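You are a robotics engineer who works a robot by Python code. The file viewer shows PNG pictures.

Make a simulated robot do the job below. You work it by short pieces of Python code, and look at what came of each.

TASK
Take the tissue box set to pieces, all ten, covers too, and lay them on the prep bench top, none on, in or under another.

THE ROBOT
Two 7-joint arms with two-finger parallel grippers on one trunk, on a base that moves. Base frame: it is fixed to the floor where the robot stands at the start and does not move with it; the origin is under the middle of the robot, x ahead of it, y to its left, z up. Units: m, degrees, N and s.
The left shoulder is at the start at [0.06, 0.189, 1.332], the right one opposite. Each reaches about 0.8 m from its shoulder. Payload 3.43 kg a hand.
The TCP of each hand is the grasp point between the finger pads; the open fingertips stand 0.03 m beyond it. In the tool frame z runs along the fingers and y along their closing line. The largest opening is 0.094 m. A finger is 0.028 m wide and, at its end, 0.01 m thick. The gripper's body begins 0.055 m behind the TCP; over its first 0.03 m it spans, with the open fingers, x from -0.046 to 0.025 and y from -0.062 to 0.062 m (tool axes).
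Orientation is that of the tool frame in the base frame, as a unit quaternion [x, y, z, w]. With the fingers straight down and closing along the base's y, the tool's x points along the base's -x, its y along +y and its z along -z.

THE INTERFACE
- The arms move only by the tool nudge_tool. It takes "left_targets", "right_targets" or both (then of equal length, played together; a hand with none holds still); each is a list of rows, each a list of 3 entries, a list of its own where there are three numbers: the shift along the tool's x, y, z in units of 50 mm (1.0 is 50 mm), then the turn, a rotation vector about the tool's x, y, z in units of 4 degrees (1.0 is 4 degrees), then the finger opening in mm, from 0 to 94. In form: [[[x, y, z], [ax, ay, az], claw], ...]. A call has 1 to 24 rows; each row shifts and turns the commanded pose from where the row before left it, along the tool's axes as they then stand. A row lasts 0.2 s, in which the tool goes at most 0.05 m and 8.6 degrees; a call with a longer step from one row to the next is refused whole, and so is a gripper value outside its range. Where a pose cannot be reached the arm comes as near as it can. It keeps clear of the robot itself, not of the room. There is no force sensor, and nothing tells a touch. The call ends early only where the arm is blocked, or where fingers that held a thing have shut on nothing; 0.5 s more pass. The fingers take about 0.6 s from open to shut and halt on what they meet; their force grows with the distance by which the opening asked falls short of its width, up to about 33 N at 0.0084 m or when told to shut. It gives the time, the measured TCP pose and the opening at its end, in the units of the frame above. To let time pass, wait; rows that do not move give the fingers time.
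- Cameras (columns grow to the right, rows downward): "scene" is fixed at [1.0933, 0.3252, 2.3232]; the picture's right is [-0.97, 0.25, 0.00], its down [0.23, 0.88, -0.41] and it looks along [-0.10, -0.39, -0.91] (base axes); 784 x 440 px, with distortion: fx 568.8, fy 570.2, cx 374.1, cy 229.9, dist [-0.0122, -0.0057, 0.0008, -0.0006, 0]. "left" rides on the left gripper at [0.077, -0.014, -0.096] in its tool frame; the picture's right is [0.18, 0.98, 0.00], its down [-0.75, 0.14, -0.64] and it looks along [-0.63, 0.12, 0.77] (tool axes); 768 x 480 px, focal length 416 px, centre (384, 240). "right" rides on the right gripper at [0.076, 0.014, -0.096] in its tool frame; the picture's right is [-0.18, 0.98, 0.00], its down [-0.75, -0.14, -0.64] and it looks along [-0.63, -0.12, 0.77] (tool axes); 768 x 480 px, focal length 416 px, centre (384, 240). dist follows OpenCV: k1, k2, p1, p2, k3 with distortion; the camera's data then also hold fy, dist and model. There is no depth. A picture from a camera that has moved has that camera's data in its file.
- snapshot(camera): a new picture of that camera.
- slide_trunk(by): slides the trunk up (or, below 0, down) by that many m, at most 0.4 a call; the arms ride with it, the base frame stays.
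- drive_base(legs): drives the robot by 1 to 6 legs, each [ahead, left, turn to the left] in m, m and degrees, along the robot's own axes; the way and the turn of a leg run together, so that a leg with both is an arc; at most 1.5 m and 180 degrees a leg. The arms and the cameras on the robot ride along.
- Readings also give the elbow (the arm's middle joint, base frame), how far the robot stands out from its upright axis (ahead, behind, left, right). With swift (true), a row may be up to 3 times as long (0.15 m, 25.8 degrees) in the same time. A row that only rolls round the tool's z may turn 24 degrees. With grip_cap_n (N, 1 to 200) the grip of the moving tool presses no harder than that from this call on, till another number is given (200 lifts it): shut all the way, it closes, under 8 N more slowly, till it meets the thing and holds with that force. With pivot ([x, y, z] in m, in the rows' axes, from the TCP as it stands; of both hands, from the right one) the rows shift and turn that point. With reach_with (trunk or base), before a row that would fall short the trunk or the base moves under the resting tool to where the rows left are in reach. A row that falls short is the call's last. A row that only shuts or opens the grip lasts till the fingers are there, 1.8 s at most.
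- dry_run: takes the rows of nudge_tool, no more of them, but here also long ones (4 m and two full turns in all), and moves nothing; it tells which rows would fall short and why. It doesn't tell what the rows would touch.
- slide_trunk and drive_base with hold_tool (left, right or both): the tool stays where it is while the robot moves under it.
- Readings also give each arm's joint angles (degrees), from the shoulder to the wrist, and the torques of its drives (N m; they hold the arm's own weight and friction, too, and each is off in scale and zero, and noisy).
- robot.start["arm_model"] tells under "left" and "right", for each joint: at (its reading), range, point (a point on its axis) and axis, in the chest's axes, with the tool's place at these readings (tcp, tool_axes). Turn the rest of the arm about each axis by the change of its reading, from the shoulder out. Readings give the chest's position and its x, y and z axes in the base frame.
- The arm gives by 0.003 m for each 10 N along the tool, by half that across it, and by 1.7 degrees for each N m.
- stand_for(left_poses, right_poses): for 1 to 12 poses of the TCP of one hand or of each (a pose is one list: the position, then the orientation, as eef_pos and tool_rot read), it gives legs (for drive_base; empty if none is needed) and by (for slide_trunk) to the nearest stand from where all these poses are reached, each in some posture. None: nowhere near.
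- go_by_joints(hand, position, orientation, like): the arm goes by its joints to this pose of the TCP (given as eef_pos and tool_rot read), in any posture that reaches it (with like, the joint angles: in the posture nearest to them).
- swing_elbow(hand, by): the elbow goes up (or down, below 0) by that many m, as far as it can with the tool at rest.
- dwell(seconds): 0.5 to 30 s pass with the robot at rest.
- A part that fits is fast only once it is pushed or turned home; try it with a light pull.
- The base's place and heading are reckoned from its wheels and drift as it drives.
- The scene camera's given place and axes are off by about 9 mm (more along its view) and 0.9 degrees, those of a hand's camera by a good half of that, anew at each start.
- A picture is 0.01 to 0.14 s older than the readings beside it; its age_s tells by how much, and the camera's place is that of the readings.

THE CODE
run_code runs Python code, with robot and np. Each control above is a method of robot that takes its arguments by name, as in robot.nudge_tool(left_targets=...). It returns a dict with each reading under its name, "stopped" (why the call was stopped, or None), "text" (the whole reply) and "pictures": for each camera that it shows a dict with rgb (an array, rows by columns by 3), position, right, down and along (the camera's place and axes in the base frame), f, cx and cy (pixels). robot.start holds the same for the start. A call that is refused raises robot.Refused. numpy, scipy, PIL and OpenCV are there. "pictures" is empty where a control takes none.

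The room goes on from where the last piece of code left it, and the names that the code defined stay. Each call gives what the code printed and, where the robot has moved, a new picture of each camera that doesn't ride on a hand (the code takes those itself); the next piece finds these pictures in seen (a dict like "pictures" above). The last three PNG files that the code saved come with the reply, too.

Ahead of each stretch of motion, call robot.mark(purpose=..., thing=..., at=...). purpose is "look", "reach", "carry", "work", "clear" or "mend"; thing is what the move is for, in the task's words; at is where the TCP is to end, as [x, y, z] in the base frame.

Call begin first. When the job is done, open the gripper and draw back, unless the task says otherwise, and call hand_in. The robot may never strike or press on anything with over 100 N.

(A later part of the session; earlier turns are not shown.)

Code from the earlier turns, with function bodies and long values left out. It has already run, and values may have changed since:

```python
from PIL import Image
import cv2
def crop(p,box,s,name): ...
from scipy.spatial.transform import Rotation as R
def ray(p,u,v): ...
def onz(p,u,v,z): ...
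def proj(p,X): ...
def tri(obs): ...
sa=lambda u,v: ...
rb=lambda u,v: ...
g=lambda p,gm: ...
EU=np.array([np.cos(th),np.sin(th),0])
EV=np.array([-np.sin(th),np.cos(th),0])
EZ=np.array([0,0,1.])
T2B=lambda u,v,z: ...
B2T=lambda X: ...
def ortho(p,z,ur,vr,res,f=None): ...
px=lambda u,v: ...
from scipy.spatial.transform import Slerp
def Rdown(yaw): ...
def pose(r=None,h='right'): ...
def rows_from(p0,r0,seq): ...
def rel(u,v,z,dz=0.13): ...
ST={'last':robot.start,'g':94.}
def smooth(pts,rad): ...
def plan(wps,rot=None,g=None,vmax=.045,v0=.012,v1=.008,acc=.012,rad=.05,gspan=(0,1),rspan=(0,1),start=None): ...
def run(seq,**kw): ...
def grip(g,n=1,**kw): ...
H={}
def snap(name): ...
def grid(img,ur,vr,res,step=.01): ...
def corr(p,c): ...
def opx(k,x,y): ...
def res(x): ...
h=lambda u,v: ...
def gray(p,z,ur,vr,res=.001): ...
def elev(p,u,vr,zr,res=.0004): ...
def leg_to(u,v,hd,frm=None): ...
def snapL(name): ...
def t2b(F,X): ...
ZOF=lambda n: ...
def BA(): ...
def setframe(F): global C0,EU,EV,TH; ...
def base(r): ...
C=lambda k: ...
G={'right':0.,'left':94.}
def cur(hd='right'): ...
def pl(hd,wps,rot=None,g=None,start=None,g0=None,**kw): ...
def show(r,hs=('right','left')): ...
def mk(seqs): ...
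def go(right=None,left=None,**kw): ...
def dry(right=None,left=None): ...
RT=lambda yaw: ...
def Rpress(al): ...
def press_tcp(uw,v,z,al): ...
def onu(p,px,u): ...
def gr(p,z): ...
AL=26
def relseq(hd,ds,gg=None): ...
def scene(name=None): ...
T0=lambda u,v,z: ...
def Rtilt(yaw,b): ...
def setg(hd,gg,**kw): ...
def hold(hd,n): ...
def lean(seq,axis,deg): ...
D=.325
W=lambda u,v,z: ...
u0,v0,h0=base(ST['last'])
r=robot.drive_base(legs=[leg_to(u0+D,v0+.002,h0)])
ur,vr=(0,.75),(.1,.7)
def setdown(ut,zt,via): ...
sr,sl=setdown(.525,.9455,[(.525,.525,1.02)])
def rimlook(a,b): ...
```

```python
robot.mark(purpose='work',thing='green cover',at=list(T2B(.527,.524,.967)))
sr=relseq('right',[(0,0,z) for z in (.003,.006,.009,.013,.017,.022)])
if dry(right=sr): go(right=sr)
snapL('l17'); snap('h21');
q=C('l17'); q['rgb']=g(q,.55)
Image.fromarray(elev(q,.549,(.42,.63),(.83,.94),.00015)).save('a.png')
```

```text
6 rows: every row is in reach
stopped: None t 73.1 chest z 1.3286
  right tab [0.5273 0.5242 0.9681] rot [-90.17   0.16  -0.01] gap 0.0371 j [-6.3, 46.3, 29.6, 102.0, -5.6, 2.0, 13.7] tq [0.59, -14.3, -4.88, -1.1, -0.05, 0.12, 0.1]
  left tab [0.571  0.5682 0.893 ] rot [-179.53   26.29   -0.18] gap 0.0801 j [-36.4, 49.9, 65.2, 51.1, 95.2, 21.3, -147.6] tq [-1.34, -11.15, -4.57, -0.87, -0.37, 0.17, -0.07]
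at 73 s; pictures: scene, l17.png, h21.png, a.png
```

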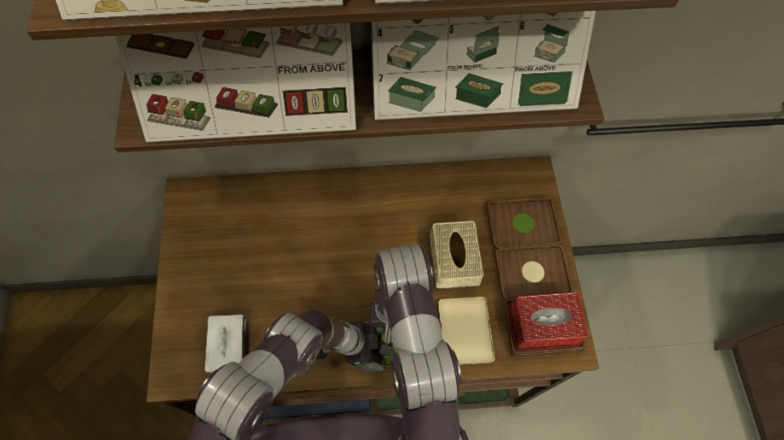

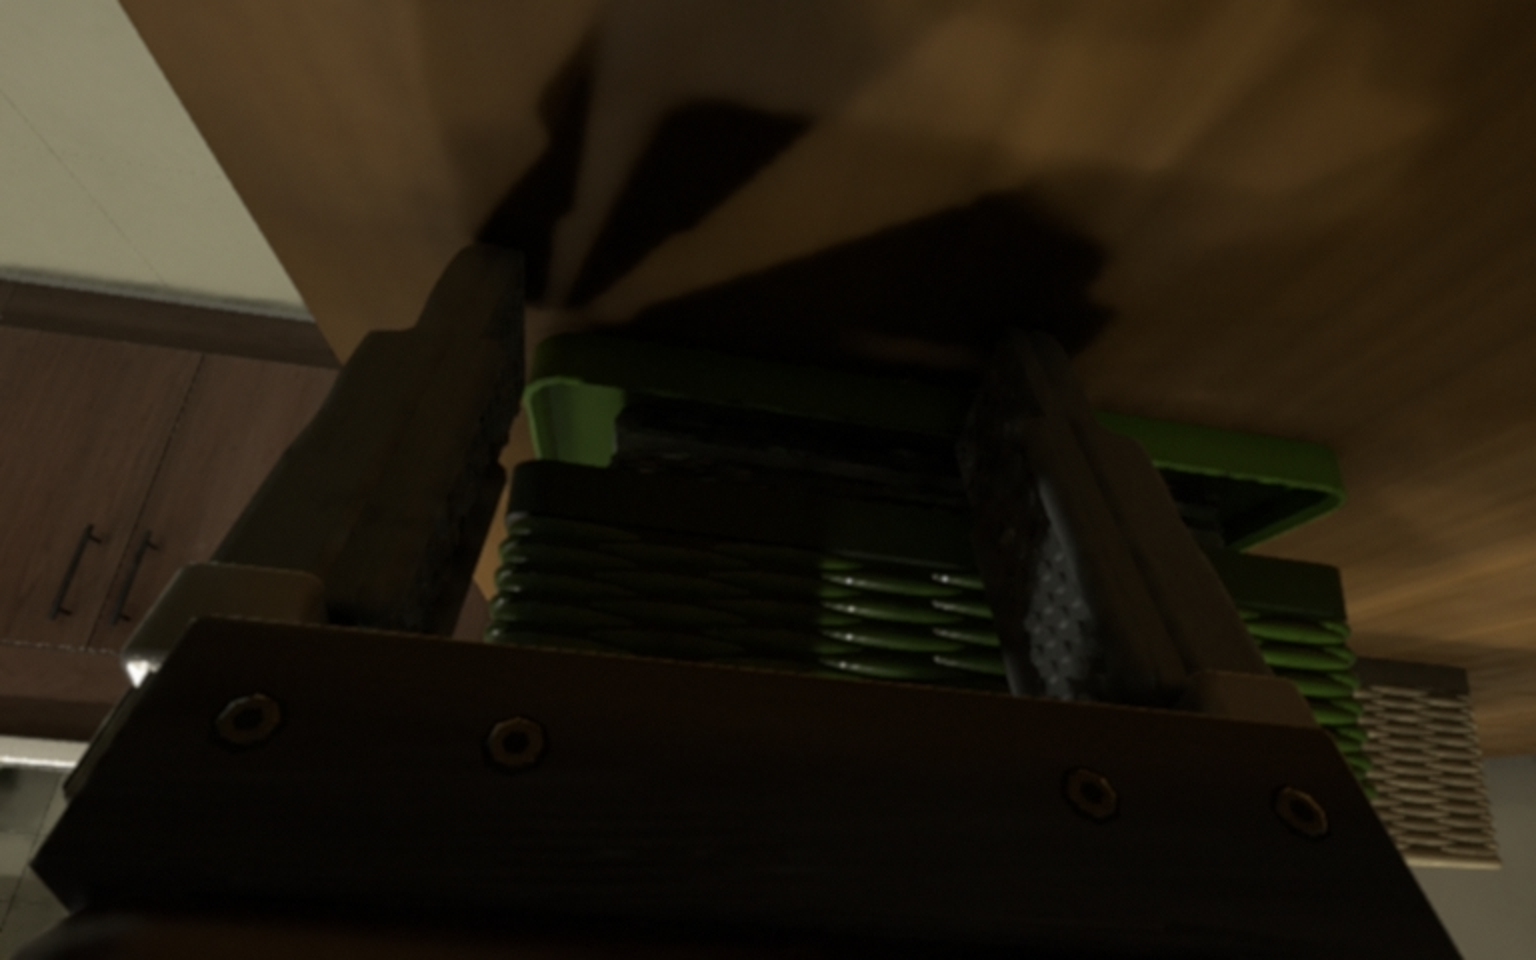

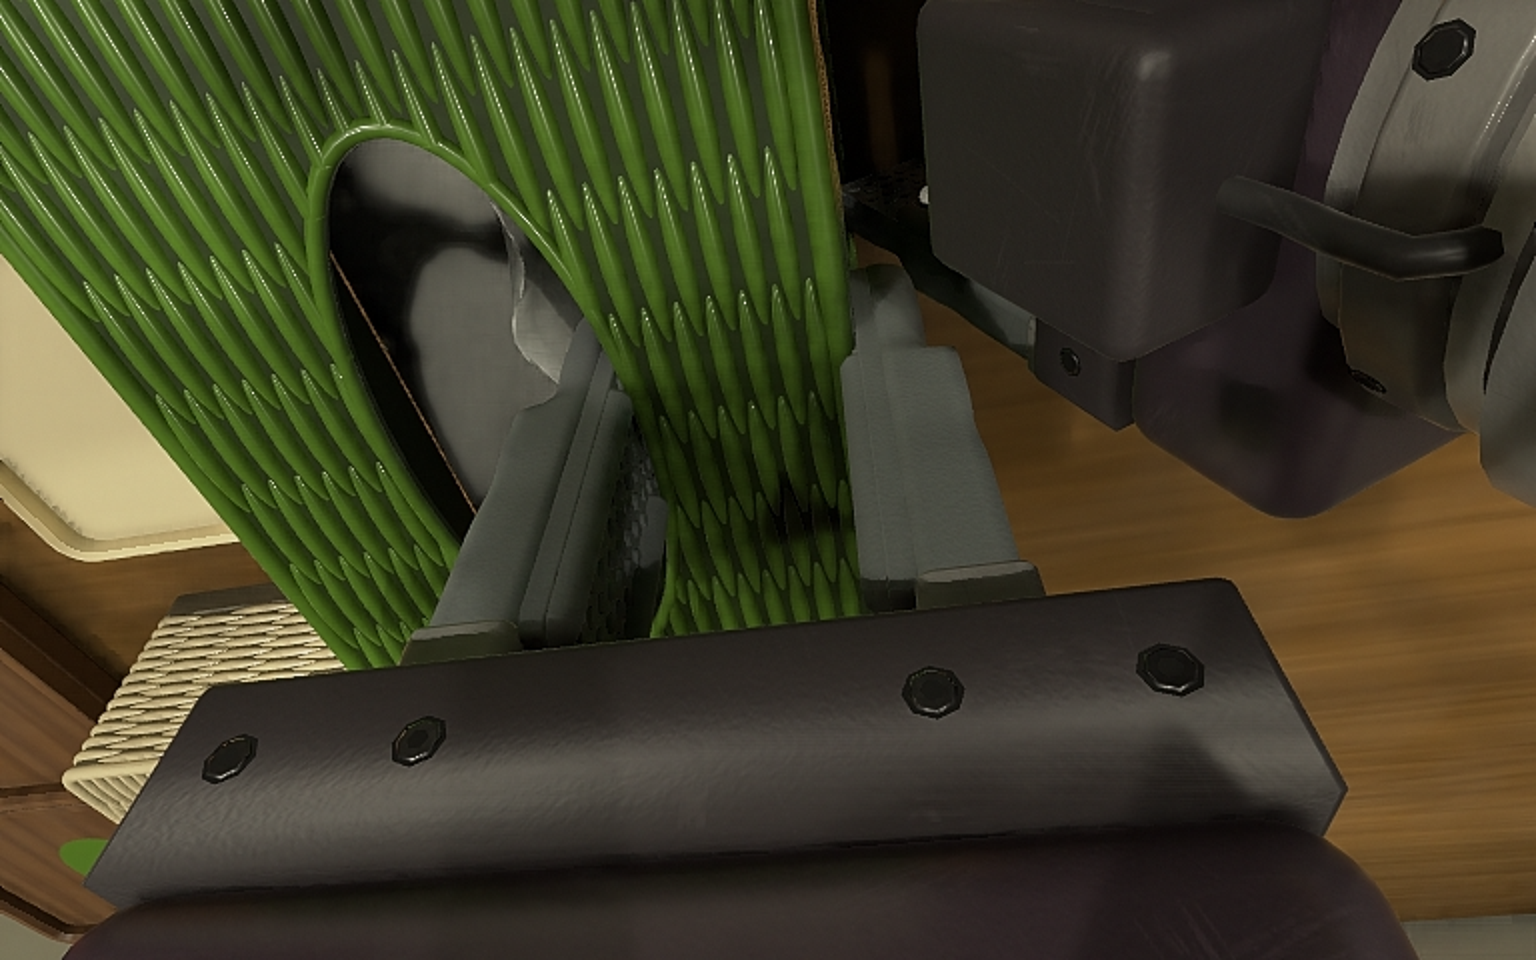

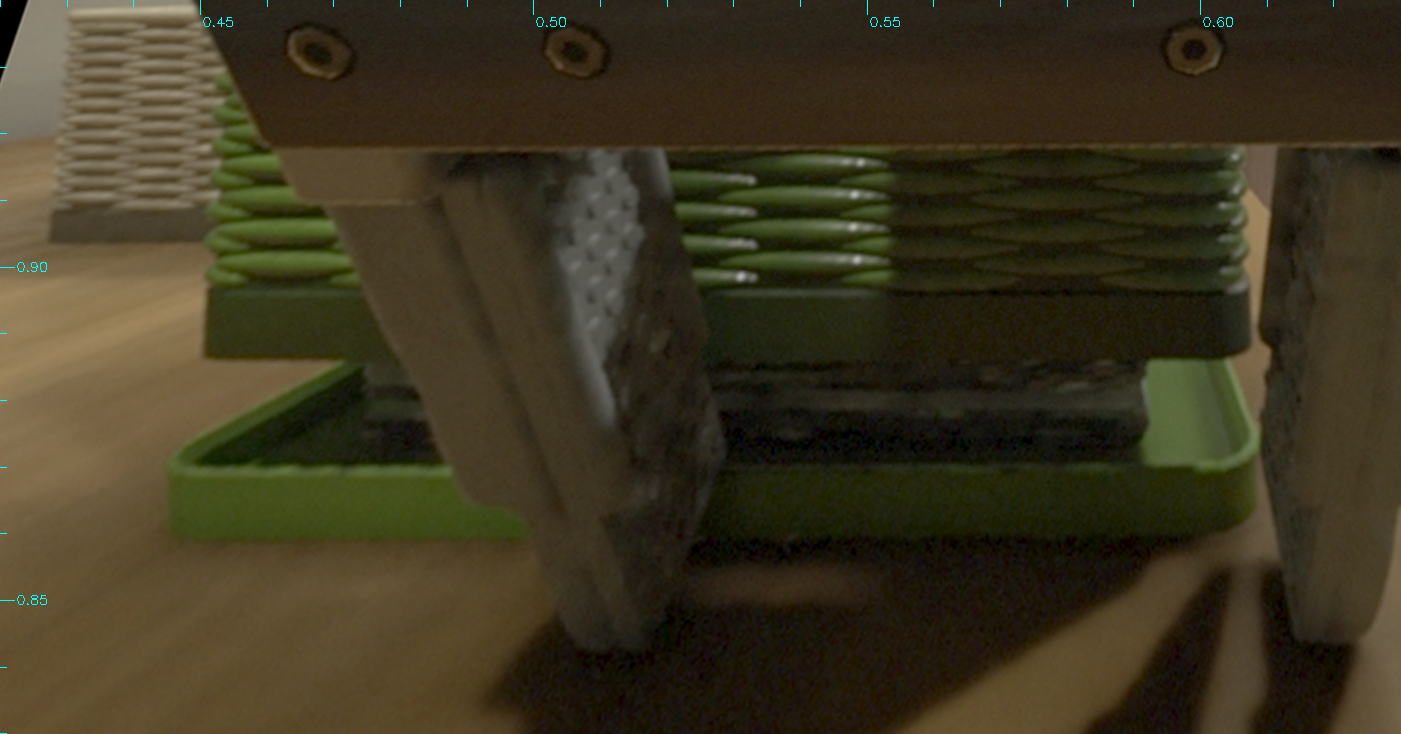

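```python
robot.mark(purpose='carry',thing='green cover',at=list(T2B(.525,.326,.942)))
sr=pl('right',[(.527,.524,1.045),(.525,.326,1.045),(.525,.326,.9425)],RT(-90),0,rad=[.02,.025],vmax=.04,v1=.004,acc=.01)
Rmid=Slerp([0,1],R.concatenate([Rpress(AL),RT(-90)]))(.6)
sl=pl('left',[(.605,.568,.925),(.645,.54,.99)],Rmid,94,rad=.03,rspan=(.15,1),gspan=(.3,1),v1=.012,vmax=.015)
print(len(sr),len(sl))
ok=dry(right=sr,left=sl) and not go(right=sr,left=sl)['stopped']
if ok:
    robot.mark(purpose='clear',thing='green cover',at=list(T2B(.525,.326,.99)))
    setg('right',50); snap('h22')
    S3=scene(); ur,vr=(.38,.58),(.42,.64)
    Image.fromarray(grid(ortho(S3,.91,ur,vr,.0003,f=T0),ur,vr,.0003)).save('a.png'); snapL('l18')
```

```text
12 9
12 rows: every row is in reach
stopped: None t 76.1 chest z 1.3286
  right tab [0.5246 0.328  0.9423] rot [-89.68   0.    -0.  ] gap 0.0371 j [-2.9, 79.8, 6.5, 52.8, -0.1, 40.8, 4.5] tq [0.35, -19.91, -7.99, -4.82, 0.02, 0.15, 0.09]
  left tab [0.6455 0.5415 0.9906] rot [-125.37    9.95   -5.32] gap 0.0924 j [-33.2, 41.4, 34.0, 95.4, 97.3, 5.7, -101.3] tq [-0.67, -11.72, -5.78, -0.89, -0.37, -0.03, -0.01]
stopped: None t 77.3 chest z 1.3286
  right tab [0.5256 0.3259 0.9442] rot [-89.68   0.01   0.16] gap 0.0501 j [-2.9, 80.0, 6.5, 52.7, 0.0, 40.9, 4.4] tq [0.09, -20.33, -7.45, -4.12, 0.0, 0.04, 0.07]
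at 77 s; pictures: scene, h22.png, a.png, l18.png
```

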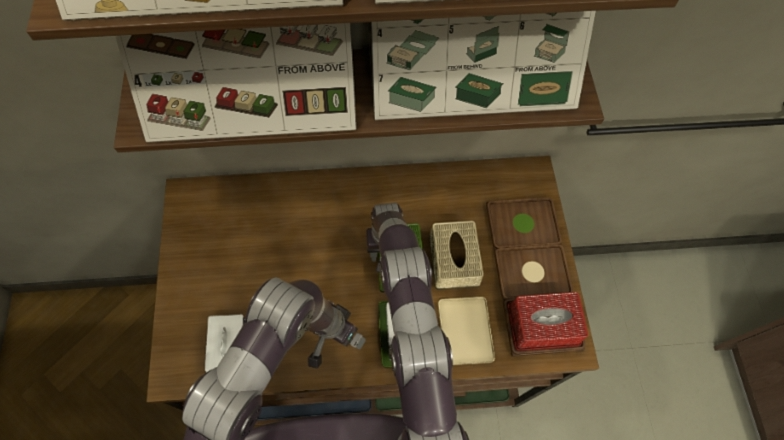

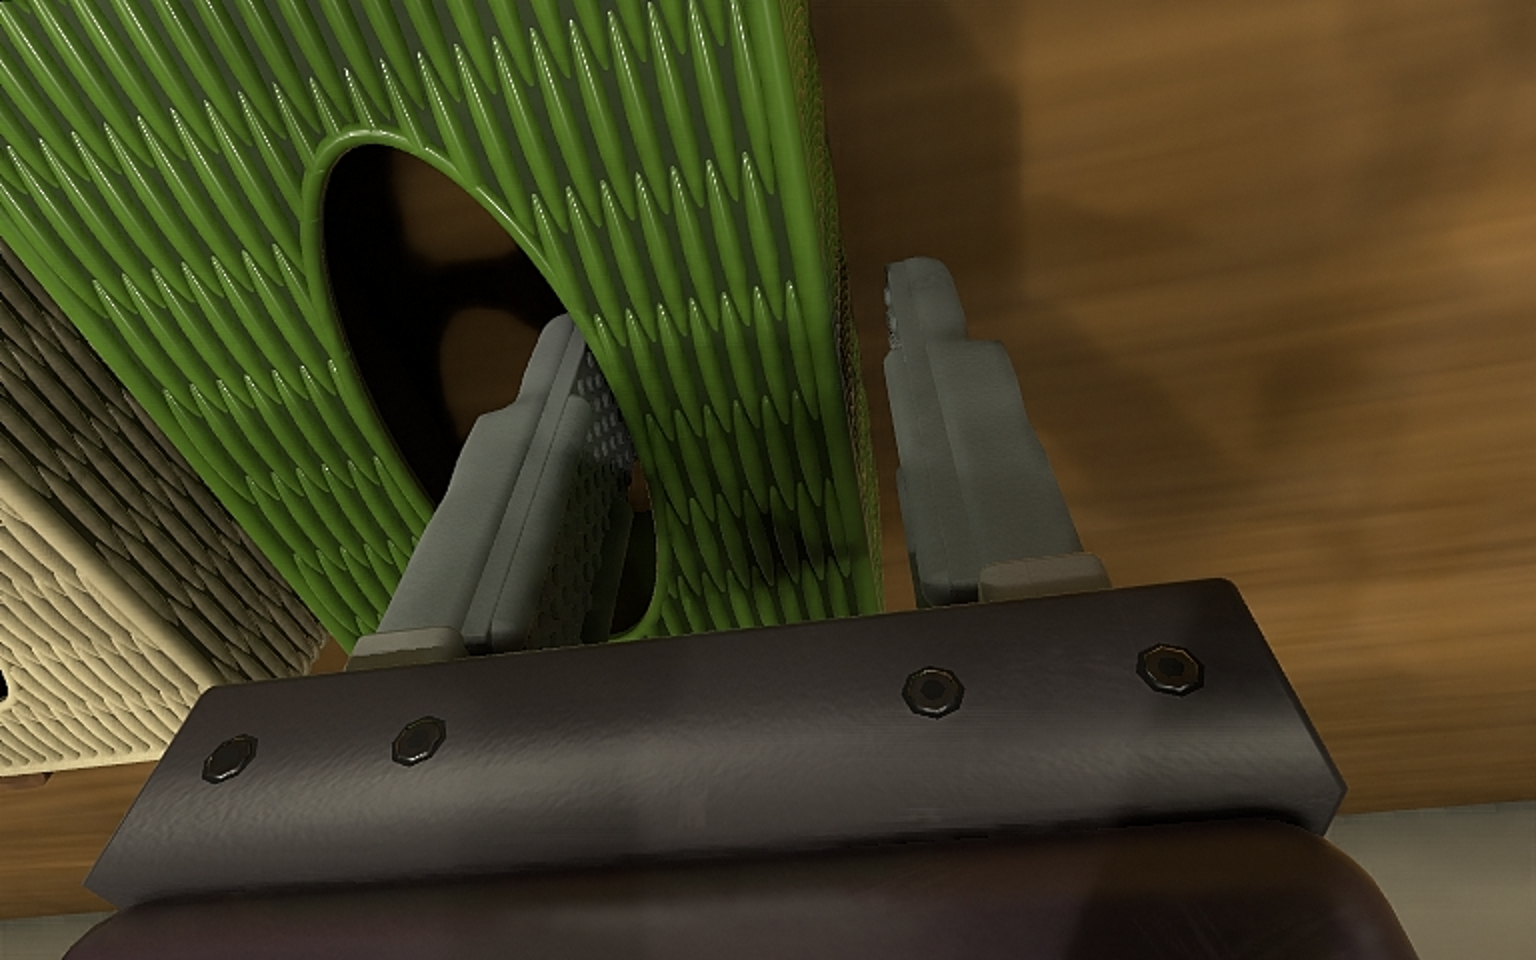

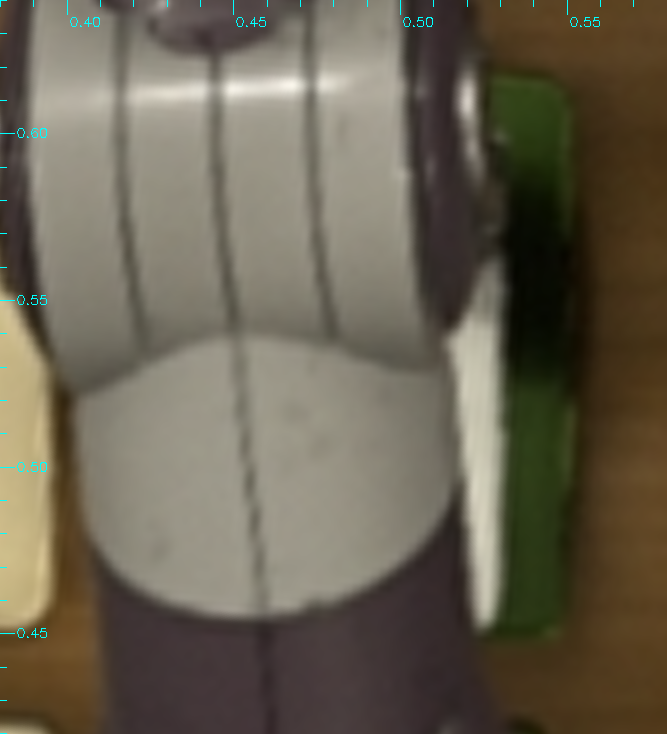

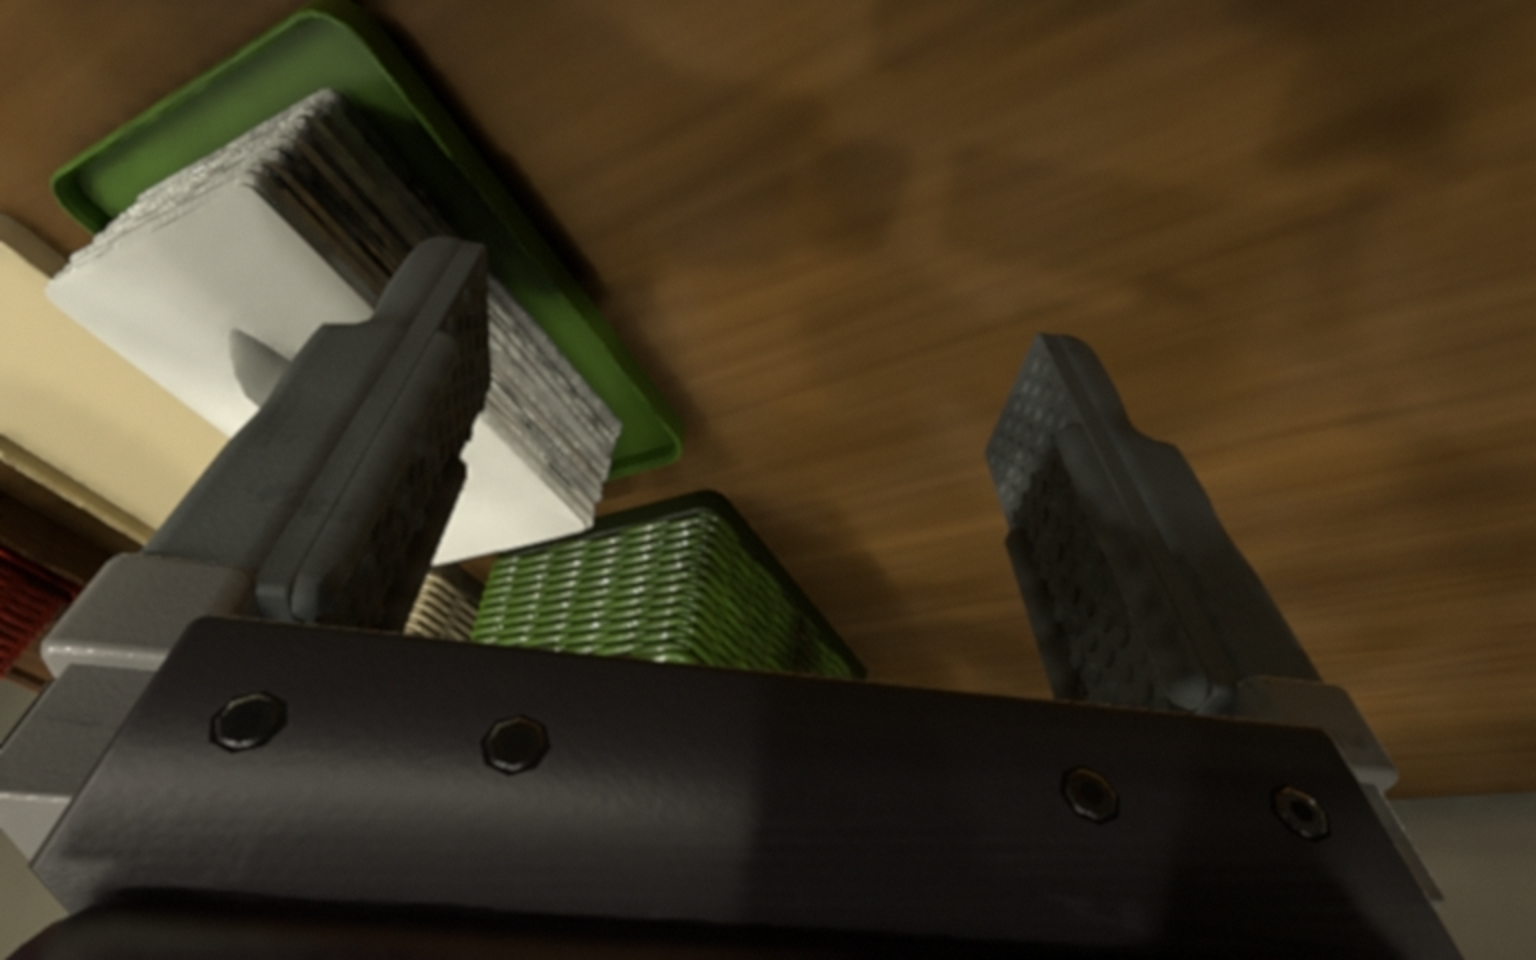

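```python
cs=[B2T(onz(C('l18'),*h(*o),.91)) for o in [(243,178),(42,290),(594,527)]]; print(cs)
pc=(cs[1]+cs[2])/2; d=cs[0]-cs[2]; yaw=-np.degrees(np.arctan2(d[0],d[1])); print(pc,yaw)
robot.mark(purpose='reach',thing='tissue pack of the green box',at=list(T2B(pc[0],pc[1],.91)))
sr=pl('right',[(.5245,.327,.995),(.3,.43,1.01),(.12,.563,1.0)],RT(0),45,rad=[.025,.08],rspan=(.1,.95),gspan=(.3,.32),v1=.015)
sl=pl('left',[(pc[0],pc[1],.97)],RT(-90+yaw),94,vmax=.025)
sl=[(p,q,89 if i<2 else 94) for i,(p,q,gg) in enumerate(sl)]
sl=hold('left',8)+sl
print(len(sr),len(sl))
if dry(right=sr,left=sl):
    go(right=sr,left=sl)
    snapL('l19'); snap('h23');
    a=grid(ortho(C('l19'),.91,(.40,.58),(.42,.6),.00025),(.40,.58),(.42,.6),.00025); b=grid(ortho(C('h23'),.945,(.03,.23),(.44,.62),.00025),(.03,.23),(.44,.62),.00025)
    Image.fromarray(np.hstack([a[:718],b[:718]])).save('a.png')
```

```text
[array([0.5265, 0.5927, 0.91  ]), array([0.4415, 0.5925, 0.91  ]), array([0.528 , 0.4542, 0.91  ])]
[0.4847 0.5234 0.91  ] 0.6211517810566297
16 16
16 rows: every row is in reach
stopped: None t 82.0 chest z 1.3301
  right tab [0.1189 0.5649 0.9966] rot [-0.31 -0.02 -0.34] gap 0.0449 j [54.1, 58.6, 15.0, 78.2, 0.6, 27.9, -142.5] tq [-0.01, -18.45, -6.83, -3.18, 0.01, -0.02, 0.08]
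  left tab [0.4824 0.5244 0.9718] rot [-89.27   0.02   0.32] gap 0.094 j [-50.2, 80.8, -11.1, 75.4, 0.4, 34.9, 48.9] tq [-1.12, -16.84, -7.37, -2.22, -0.23, -0.24, -0.1]
at 82 s; pictures: scene, l19.png, h23.png, a.png
```

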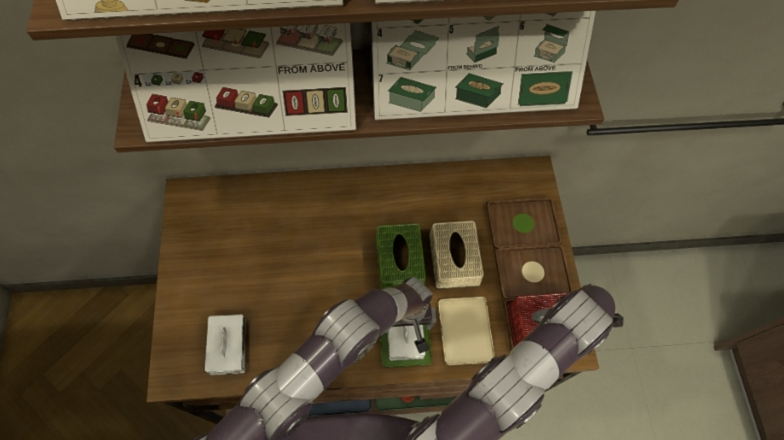

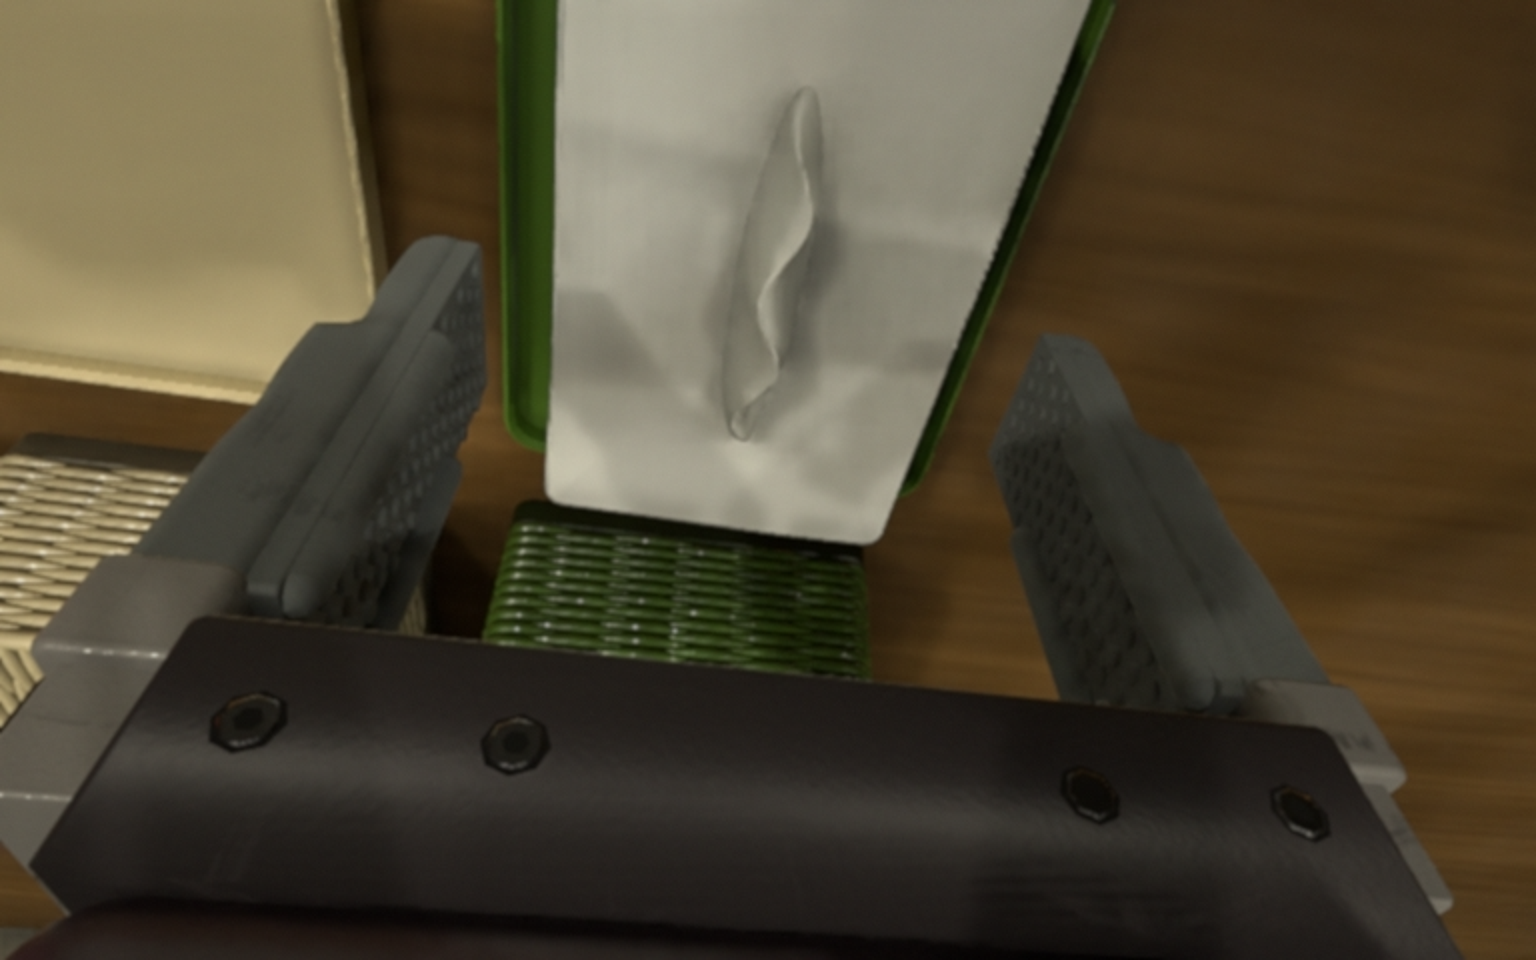

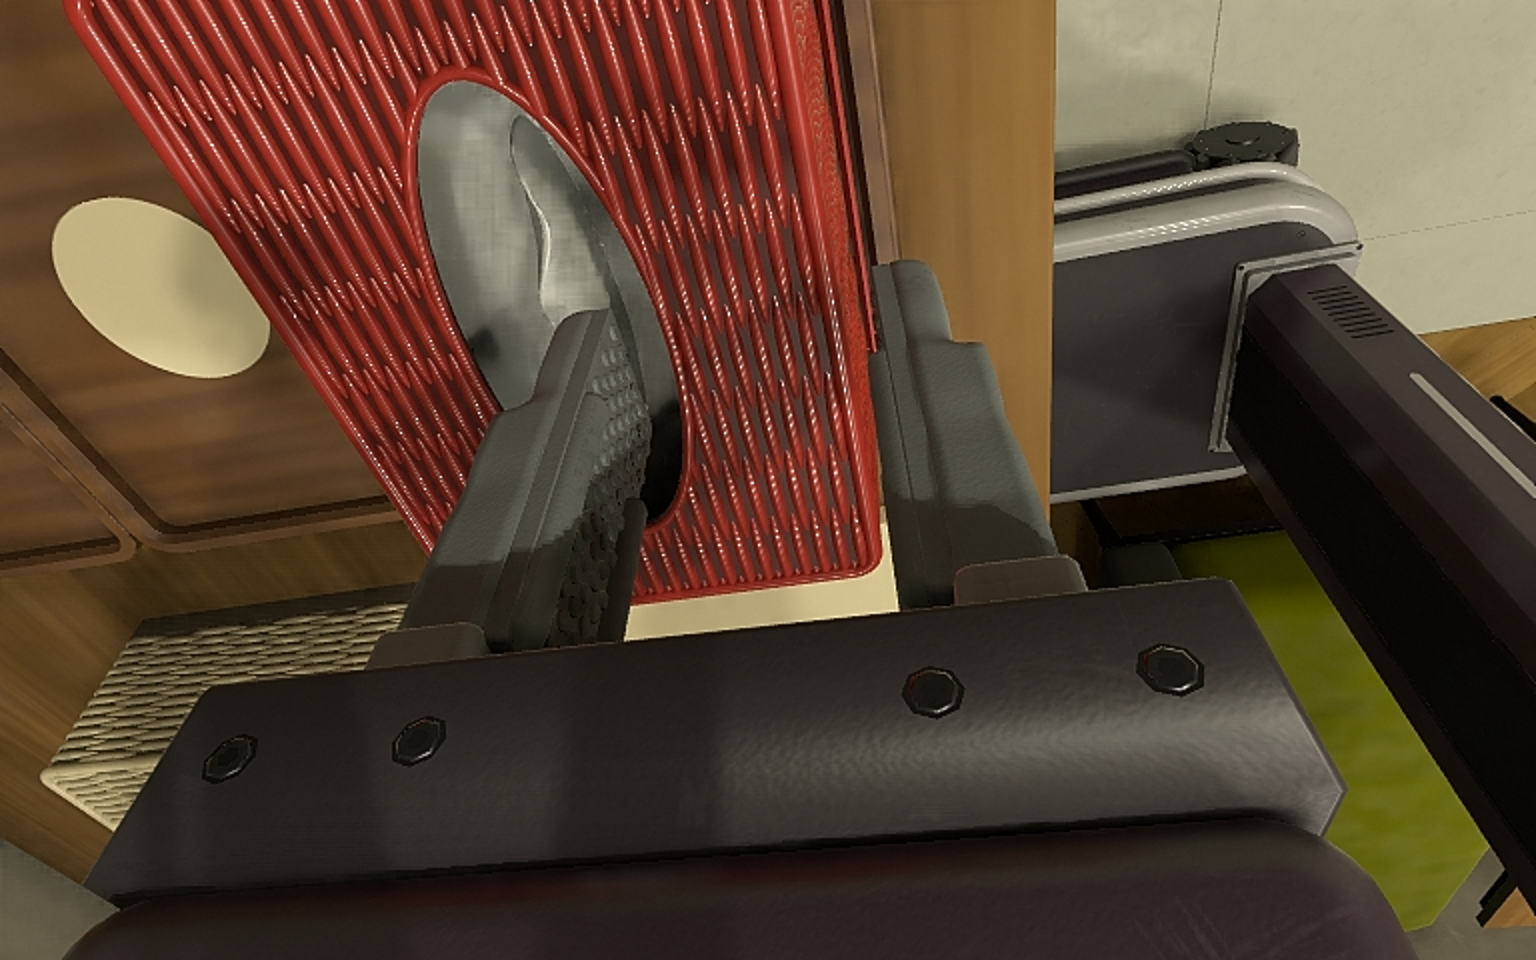

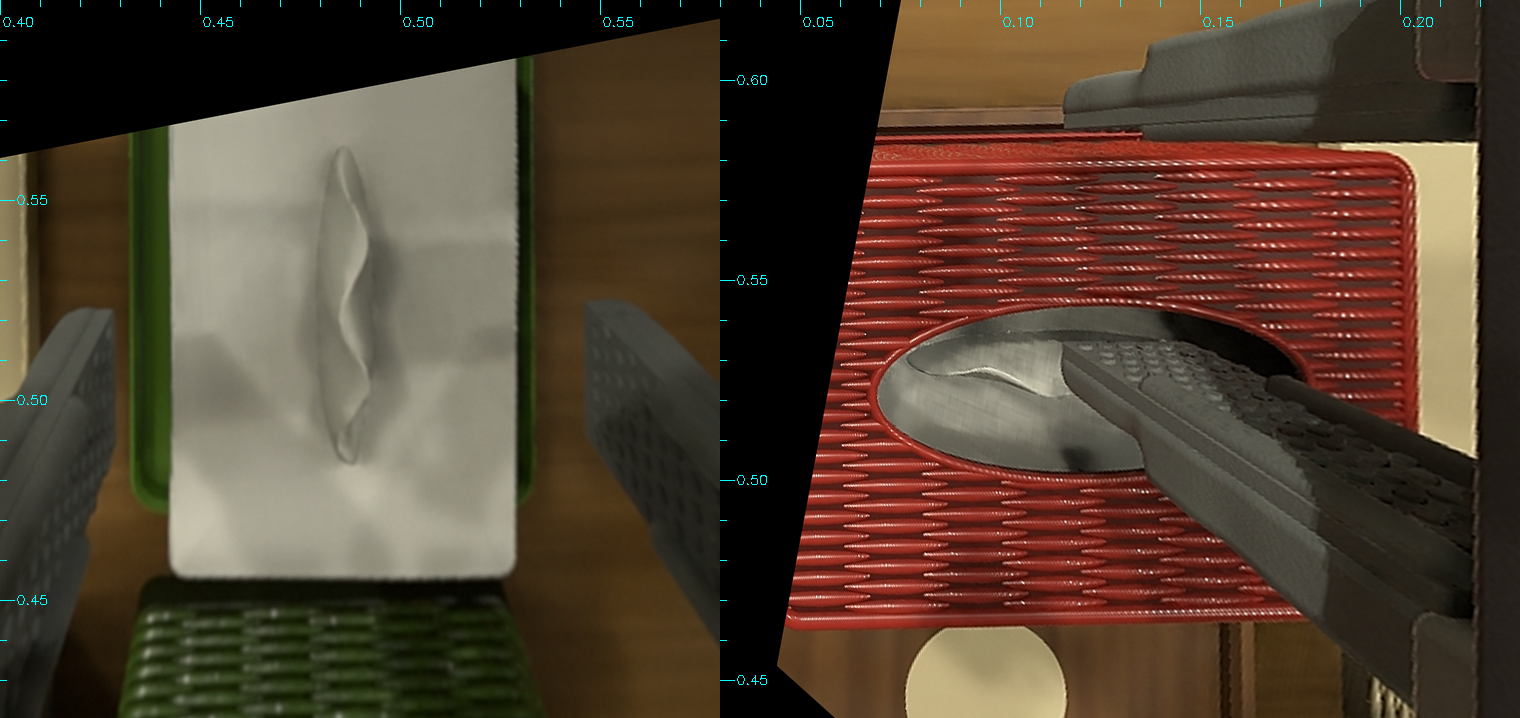

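```python
OFF={}
for c in 'hl':
    ks=[k for k in H if k[0]==c and 'tcp' in H[k]]
    Ms=R.concatenate([H[k]['rot'].inv()*R.from_matrix(np.stack([H[k]['right'],H[k]['down'],H[k]['along']],1)) for k in ks]).mean()
    OFF[c]=(np.median([H[k]['rot'].inv().apply(H[k]['position']-H[k]['tcp']) for k in ks],0),Ms)
def implied(k):
    p=H[k]; o,M=OFF[k[0]]; q=R.from_matrix(np.stack([p['right'],p['down'],p['along']],1))*M.inv(); return p['position']-q.apply(o),q
def packfit(k,z):
    p,q=implied(k); ey=q.apply([0,1,0]); ey[2]=0; ey/=np.linalg.norm(ey); ex=np.cross(EZ,ey)
    f=lambda a,b,c: np.r_[p[:2],0]+a*ey+b*ex+c*EZ
    im=ortho(C(k),z,(-.06,.06),(-.06,.03),.0002,f=f)[...,2].astype(np.float32); im=cv2.GaussianBlur(im,(0,0),1.5); gx=np.gradient(im,axis=1)
    us=-.06+np.arange(im.shape[1])*.0002; vs=.03-np.arange(im.shape[0])*.0002
    a=np.polyfit(vs,us[40+gx[:,40:130].argmax(1)],1); b=np.polyfit(vs,us[470+gx[:,470:560].argmin(1)],1)
    print(k,'centre',round((a[1]+b[1])/2,4),'width',round(b[1]-a[1],4),'yaw',round(-np.degrees((a[0]+b[0])/2),2),'implied',B2T(p),(R.from_euler('z',-TH,degrees=True)*q*R.from_quat([0,1,0,0]).inv()).as_euler('zyx',degrees=True).round(2))
for k,z in [('l9',.91),('l10',.91),('l11',.9075),('l12',.9075),('l19',.91)]: packfit(k,z)
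p,q=implied('h23'); print(B2T(p),(R.from_euler('z',-TH,degrees=True)*q*R.from_quat([0,1,0,0]).inv()).as_euler('zyx',degrees=True))
```

```text
l9 centre -0.0002 width 0.0959 yaw -2.97 implied [0.3203 0.532  0.973 ] [-90.15   0.13   0.33]
l10 centre -0.0001 width 0.0866 yaw -0.4 implied [0.3211 0.5275 0.9117] [-89.87   0.08  -0.45]
l11 centre 0.0003 width 0.0842 yaw -0.63 implied [0.9416 0.5313 0.908 ] [-89.84   0.26  -0.2 ]
l12 centre -0.0007 width 0.0871 yaw 0.08 implied [0.942  0.5336 0.9759] [-89.92   0.    -0.1 ]
l19 centre 0.002 width 0.0867 yaw -0.92 implied [0.4838 0.5246 0.9704] [-89.24   0.01   0.29]
[0.1189 0.5649 0.9964] [-0.4649 -0.0961 -0.2864]
at 82 s; pictures: none, as the robot has not moved
```

```python
def relrot(hd,ds,yaw=0,level=True):
    p,q=cur(hd); q2=R.from_euler('z',yaw,degrees=True)*q
    return [(p+d[0]*EU+d[1]*EV+d[2]*EZ,q2,G[hd]) for d in ds]
t0=ST['last']
r=go(left=relrot('left',[(.0023,0,-.012),(.0023,0,-.026),(.0023,0,-.039)],-.7),right=relrot('right',[(.003,-.0023,-.009),(.003,-.0023,-.02),(.003,-.0023,-.029)],1.2))
free=lambda hd:ST['last'][hd+'_joint torques'][1]-t0[hd+'_joint torques'][1]<2
if free('left') and free('right'):
    r=go(left=relrot('left',[(0,0,-.011),(0,0,-.02)]),right=relrot('right',[(0,0,-.0055),(0,0,-.0095)]))
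    if free('left') and free('right'):
        r=robot.nudge_tool(left_targets=[[[0,0,0],[0,0,0],0]],right_targets=[[[0,0,0],[0,0,0],0]]); G['left']=G['right']=0; show(r)
snapL('l20'); snap('h24');
```

```text
stopped: None t 83.1 chest z 1.3301
  right tab [0.1225 0.5635 0.9671] rot [ 1.19 -0.12 -0.11] gap 0.0449 j [53.7, 62.9, 15.5, 75.3, 0.5, 26.1, -143.6] tq [0.3, -18.3, -6.88, -3.22, 0.01, 0.02, 0.08]
  left tab [0.4851 0.5232 0.9317] rot [-90.17   0.09   0.08] gap 0.094 j [-50.0, 86.5, -10.2, 70.2, 0.1, 33.4, 48.1] tq [-1.02, -16.93, -7.29, -2.59, -0.29, -0.24, -0.02]
stopped: None t 84.4 chest z 1.3301
  right tab [0.1216 0.5623 0.959 ] rot [ 1.19 -0.12 -0.11] gap 0.0449 j [53.6, 64.4, 15.5, 74.1, 0.5, 25.8, -143.5] tq [0.22, -18.04, -6.87, -3.18, 0.01, 0.01, 0.09]
  left tab [0.4866 0.5238 0.911 ] rot [-90.17   0.09   0.08] gap 0.094 j [-49.9, 90.0, -9.9, 66.5, 0.1, 33.3, 48.0] tq [-1.14, -16.97, -7.46, -2.59, -0.31, -0.16, -0.06]
stopped: None t 85.4 chest z 1.3301
  right tab [0.1217 0.5625 0.9591] rot [ 1.19 -0.11  0.01] gap 0.0375 j [53.5, 64.5, 15.4, 74.0, 0.2, 26.0, -143.2] tq [0.21, -17.16, -6.59, -3.49, -0.02, 0.0, 0.11]
  left tab [0.4867 0.523  0.9123] rot [-90.17   0.01   0.16] gap 0.0924 j [-49.9, 90.1, -10.0, 66.3, 0.1, 33.7, 48.0] tq [-0.95, -16.82, -7.62, -3.12, -0.3, -0.13, -0.05]
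at 85 s; pictures: scene, l20.png, h24.png
```

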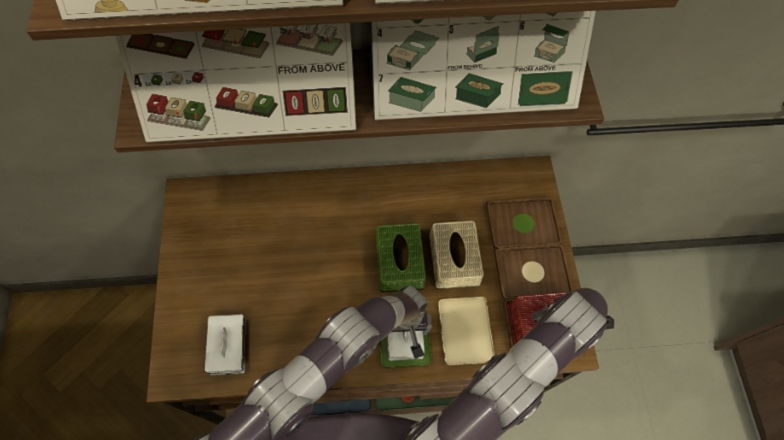

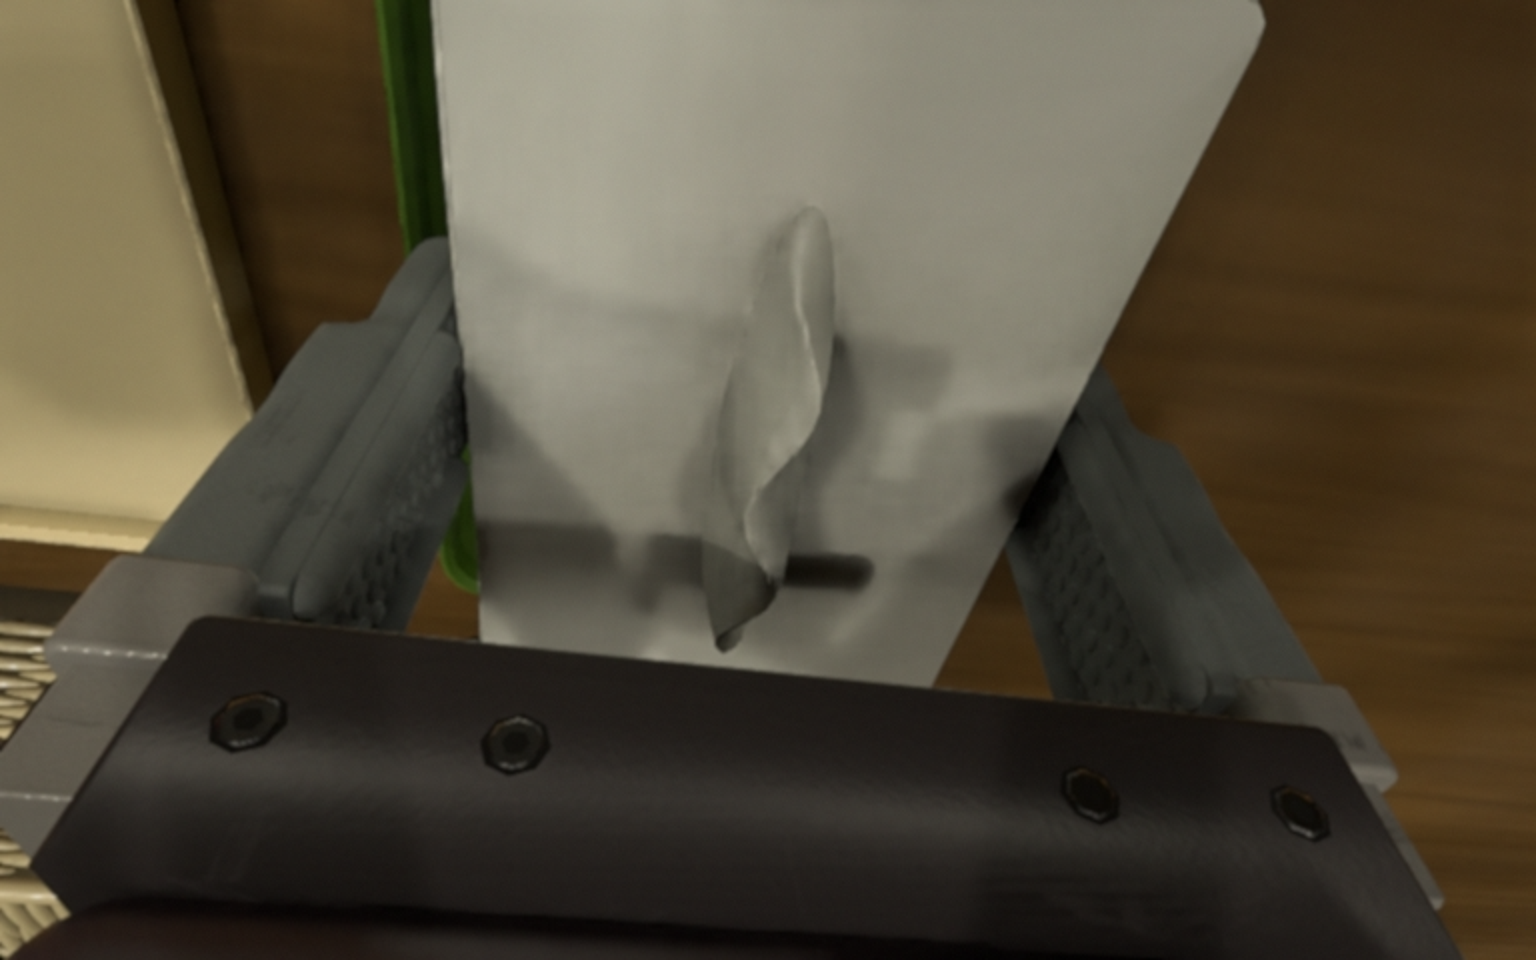

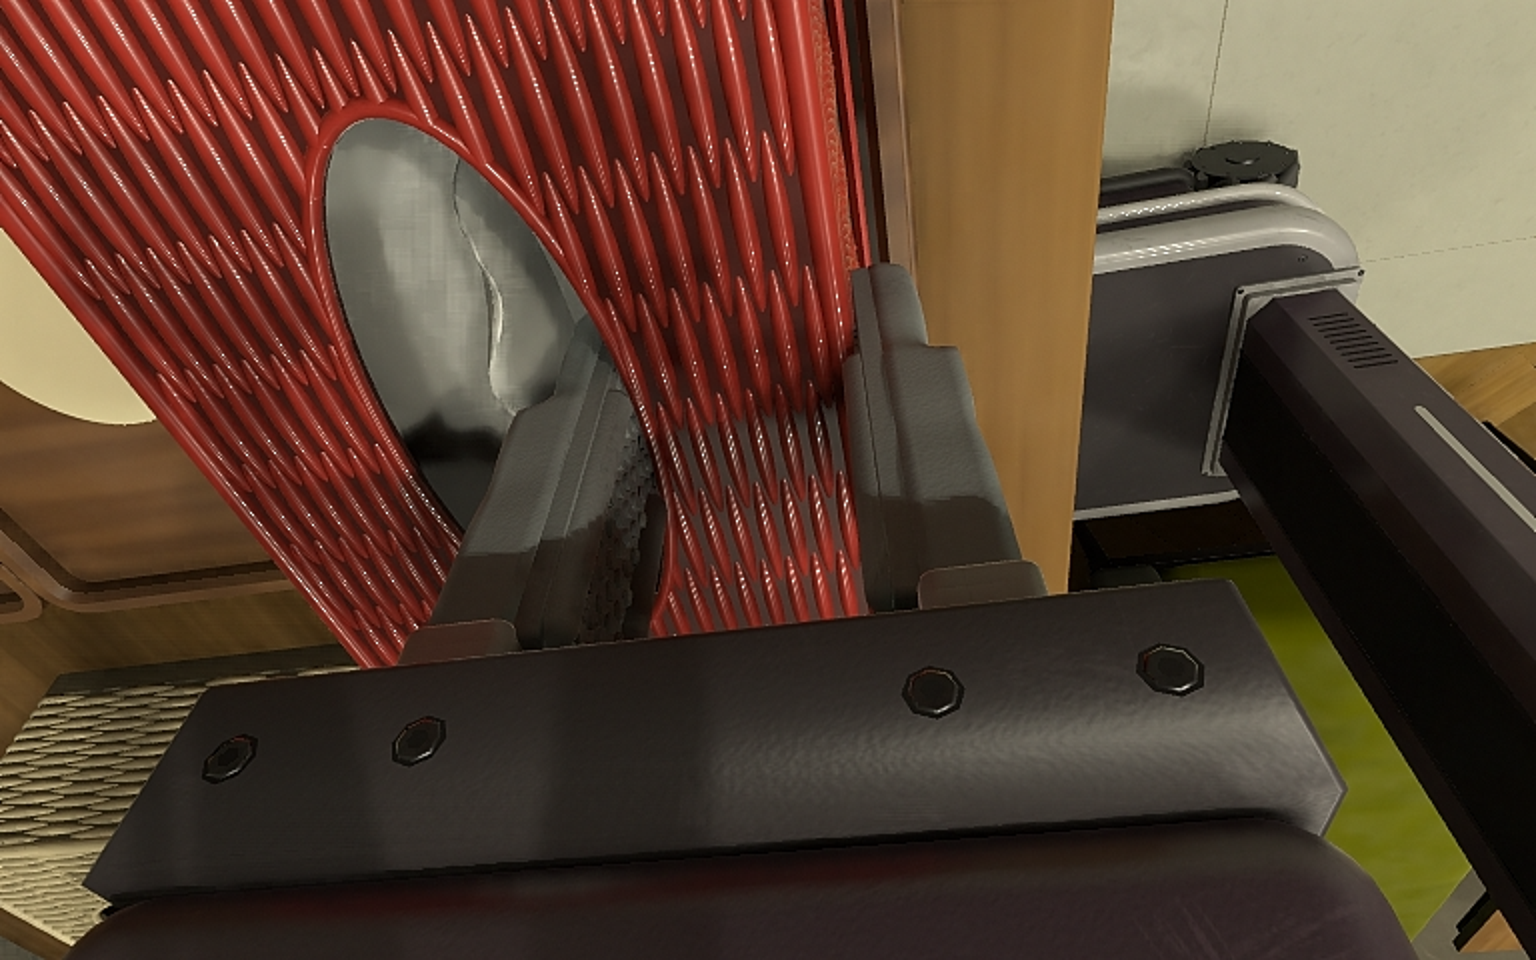

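```python
robot.mark(purpose='carry',thing='tissue pack of the green box, and the red tissue box',at=list(T2B(.94,.35,.909)))
sl=pl('left',[(.4865,.523,.96),(.6,.51,.965),(.8,.37,.965),(.94,.352,.955),(.94,.352,.9095)],RT(-90),0,rad=[.02,.05,.07,.025],v1=.004,acc=.01,v0=.008)
sr=pl('right',[(.1217,.5625,1.05),(.45,.48,1.055),(.685,.525,1.045),(.685,.525,.9465)],RT(-90),0,rad=[.04,.12,.04],rspan=(.12,.75),v0=.007,v1=.004,acc=.01)
print(len(sr),len(sl))
if dry(right=sr,left=sl): go(right=sr,left=sl)
snapL('l21'); snap('h25');
```

```text
22 17
22 rows: every row is in reach
stopped: None t 90.8 chest z 1.3307
  right tab [0.6863 0.525  0.9464] rot [-90.    -0.25  -0.07] gap 0.0372 j [-30.5, 54.6, 27.3, 87.0, 0.5, 10.8, 31.7] tq [0.5, -17.61, -6.22, -1.7, -0.03, 0.02, 0.1]
  left tab [0.9421 0.3521 0.908 ] rot [-90.17   0.09   0.08] gap 0.0924 j [7.3, 90.2, -6.2, 59.3, -0.1, 36.6, -9.0] tq [-1.28, -15.9, -6.86, -2.61, -0.27, -0.43, -0.03]
at 91 s; pictures: scene, l21.png, h25.png
```

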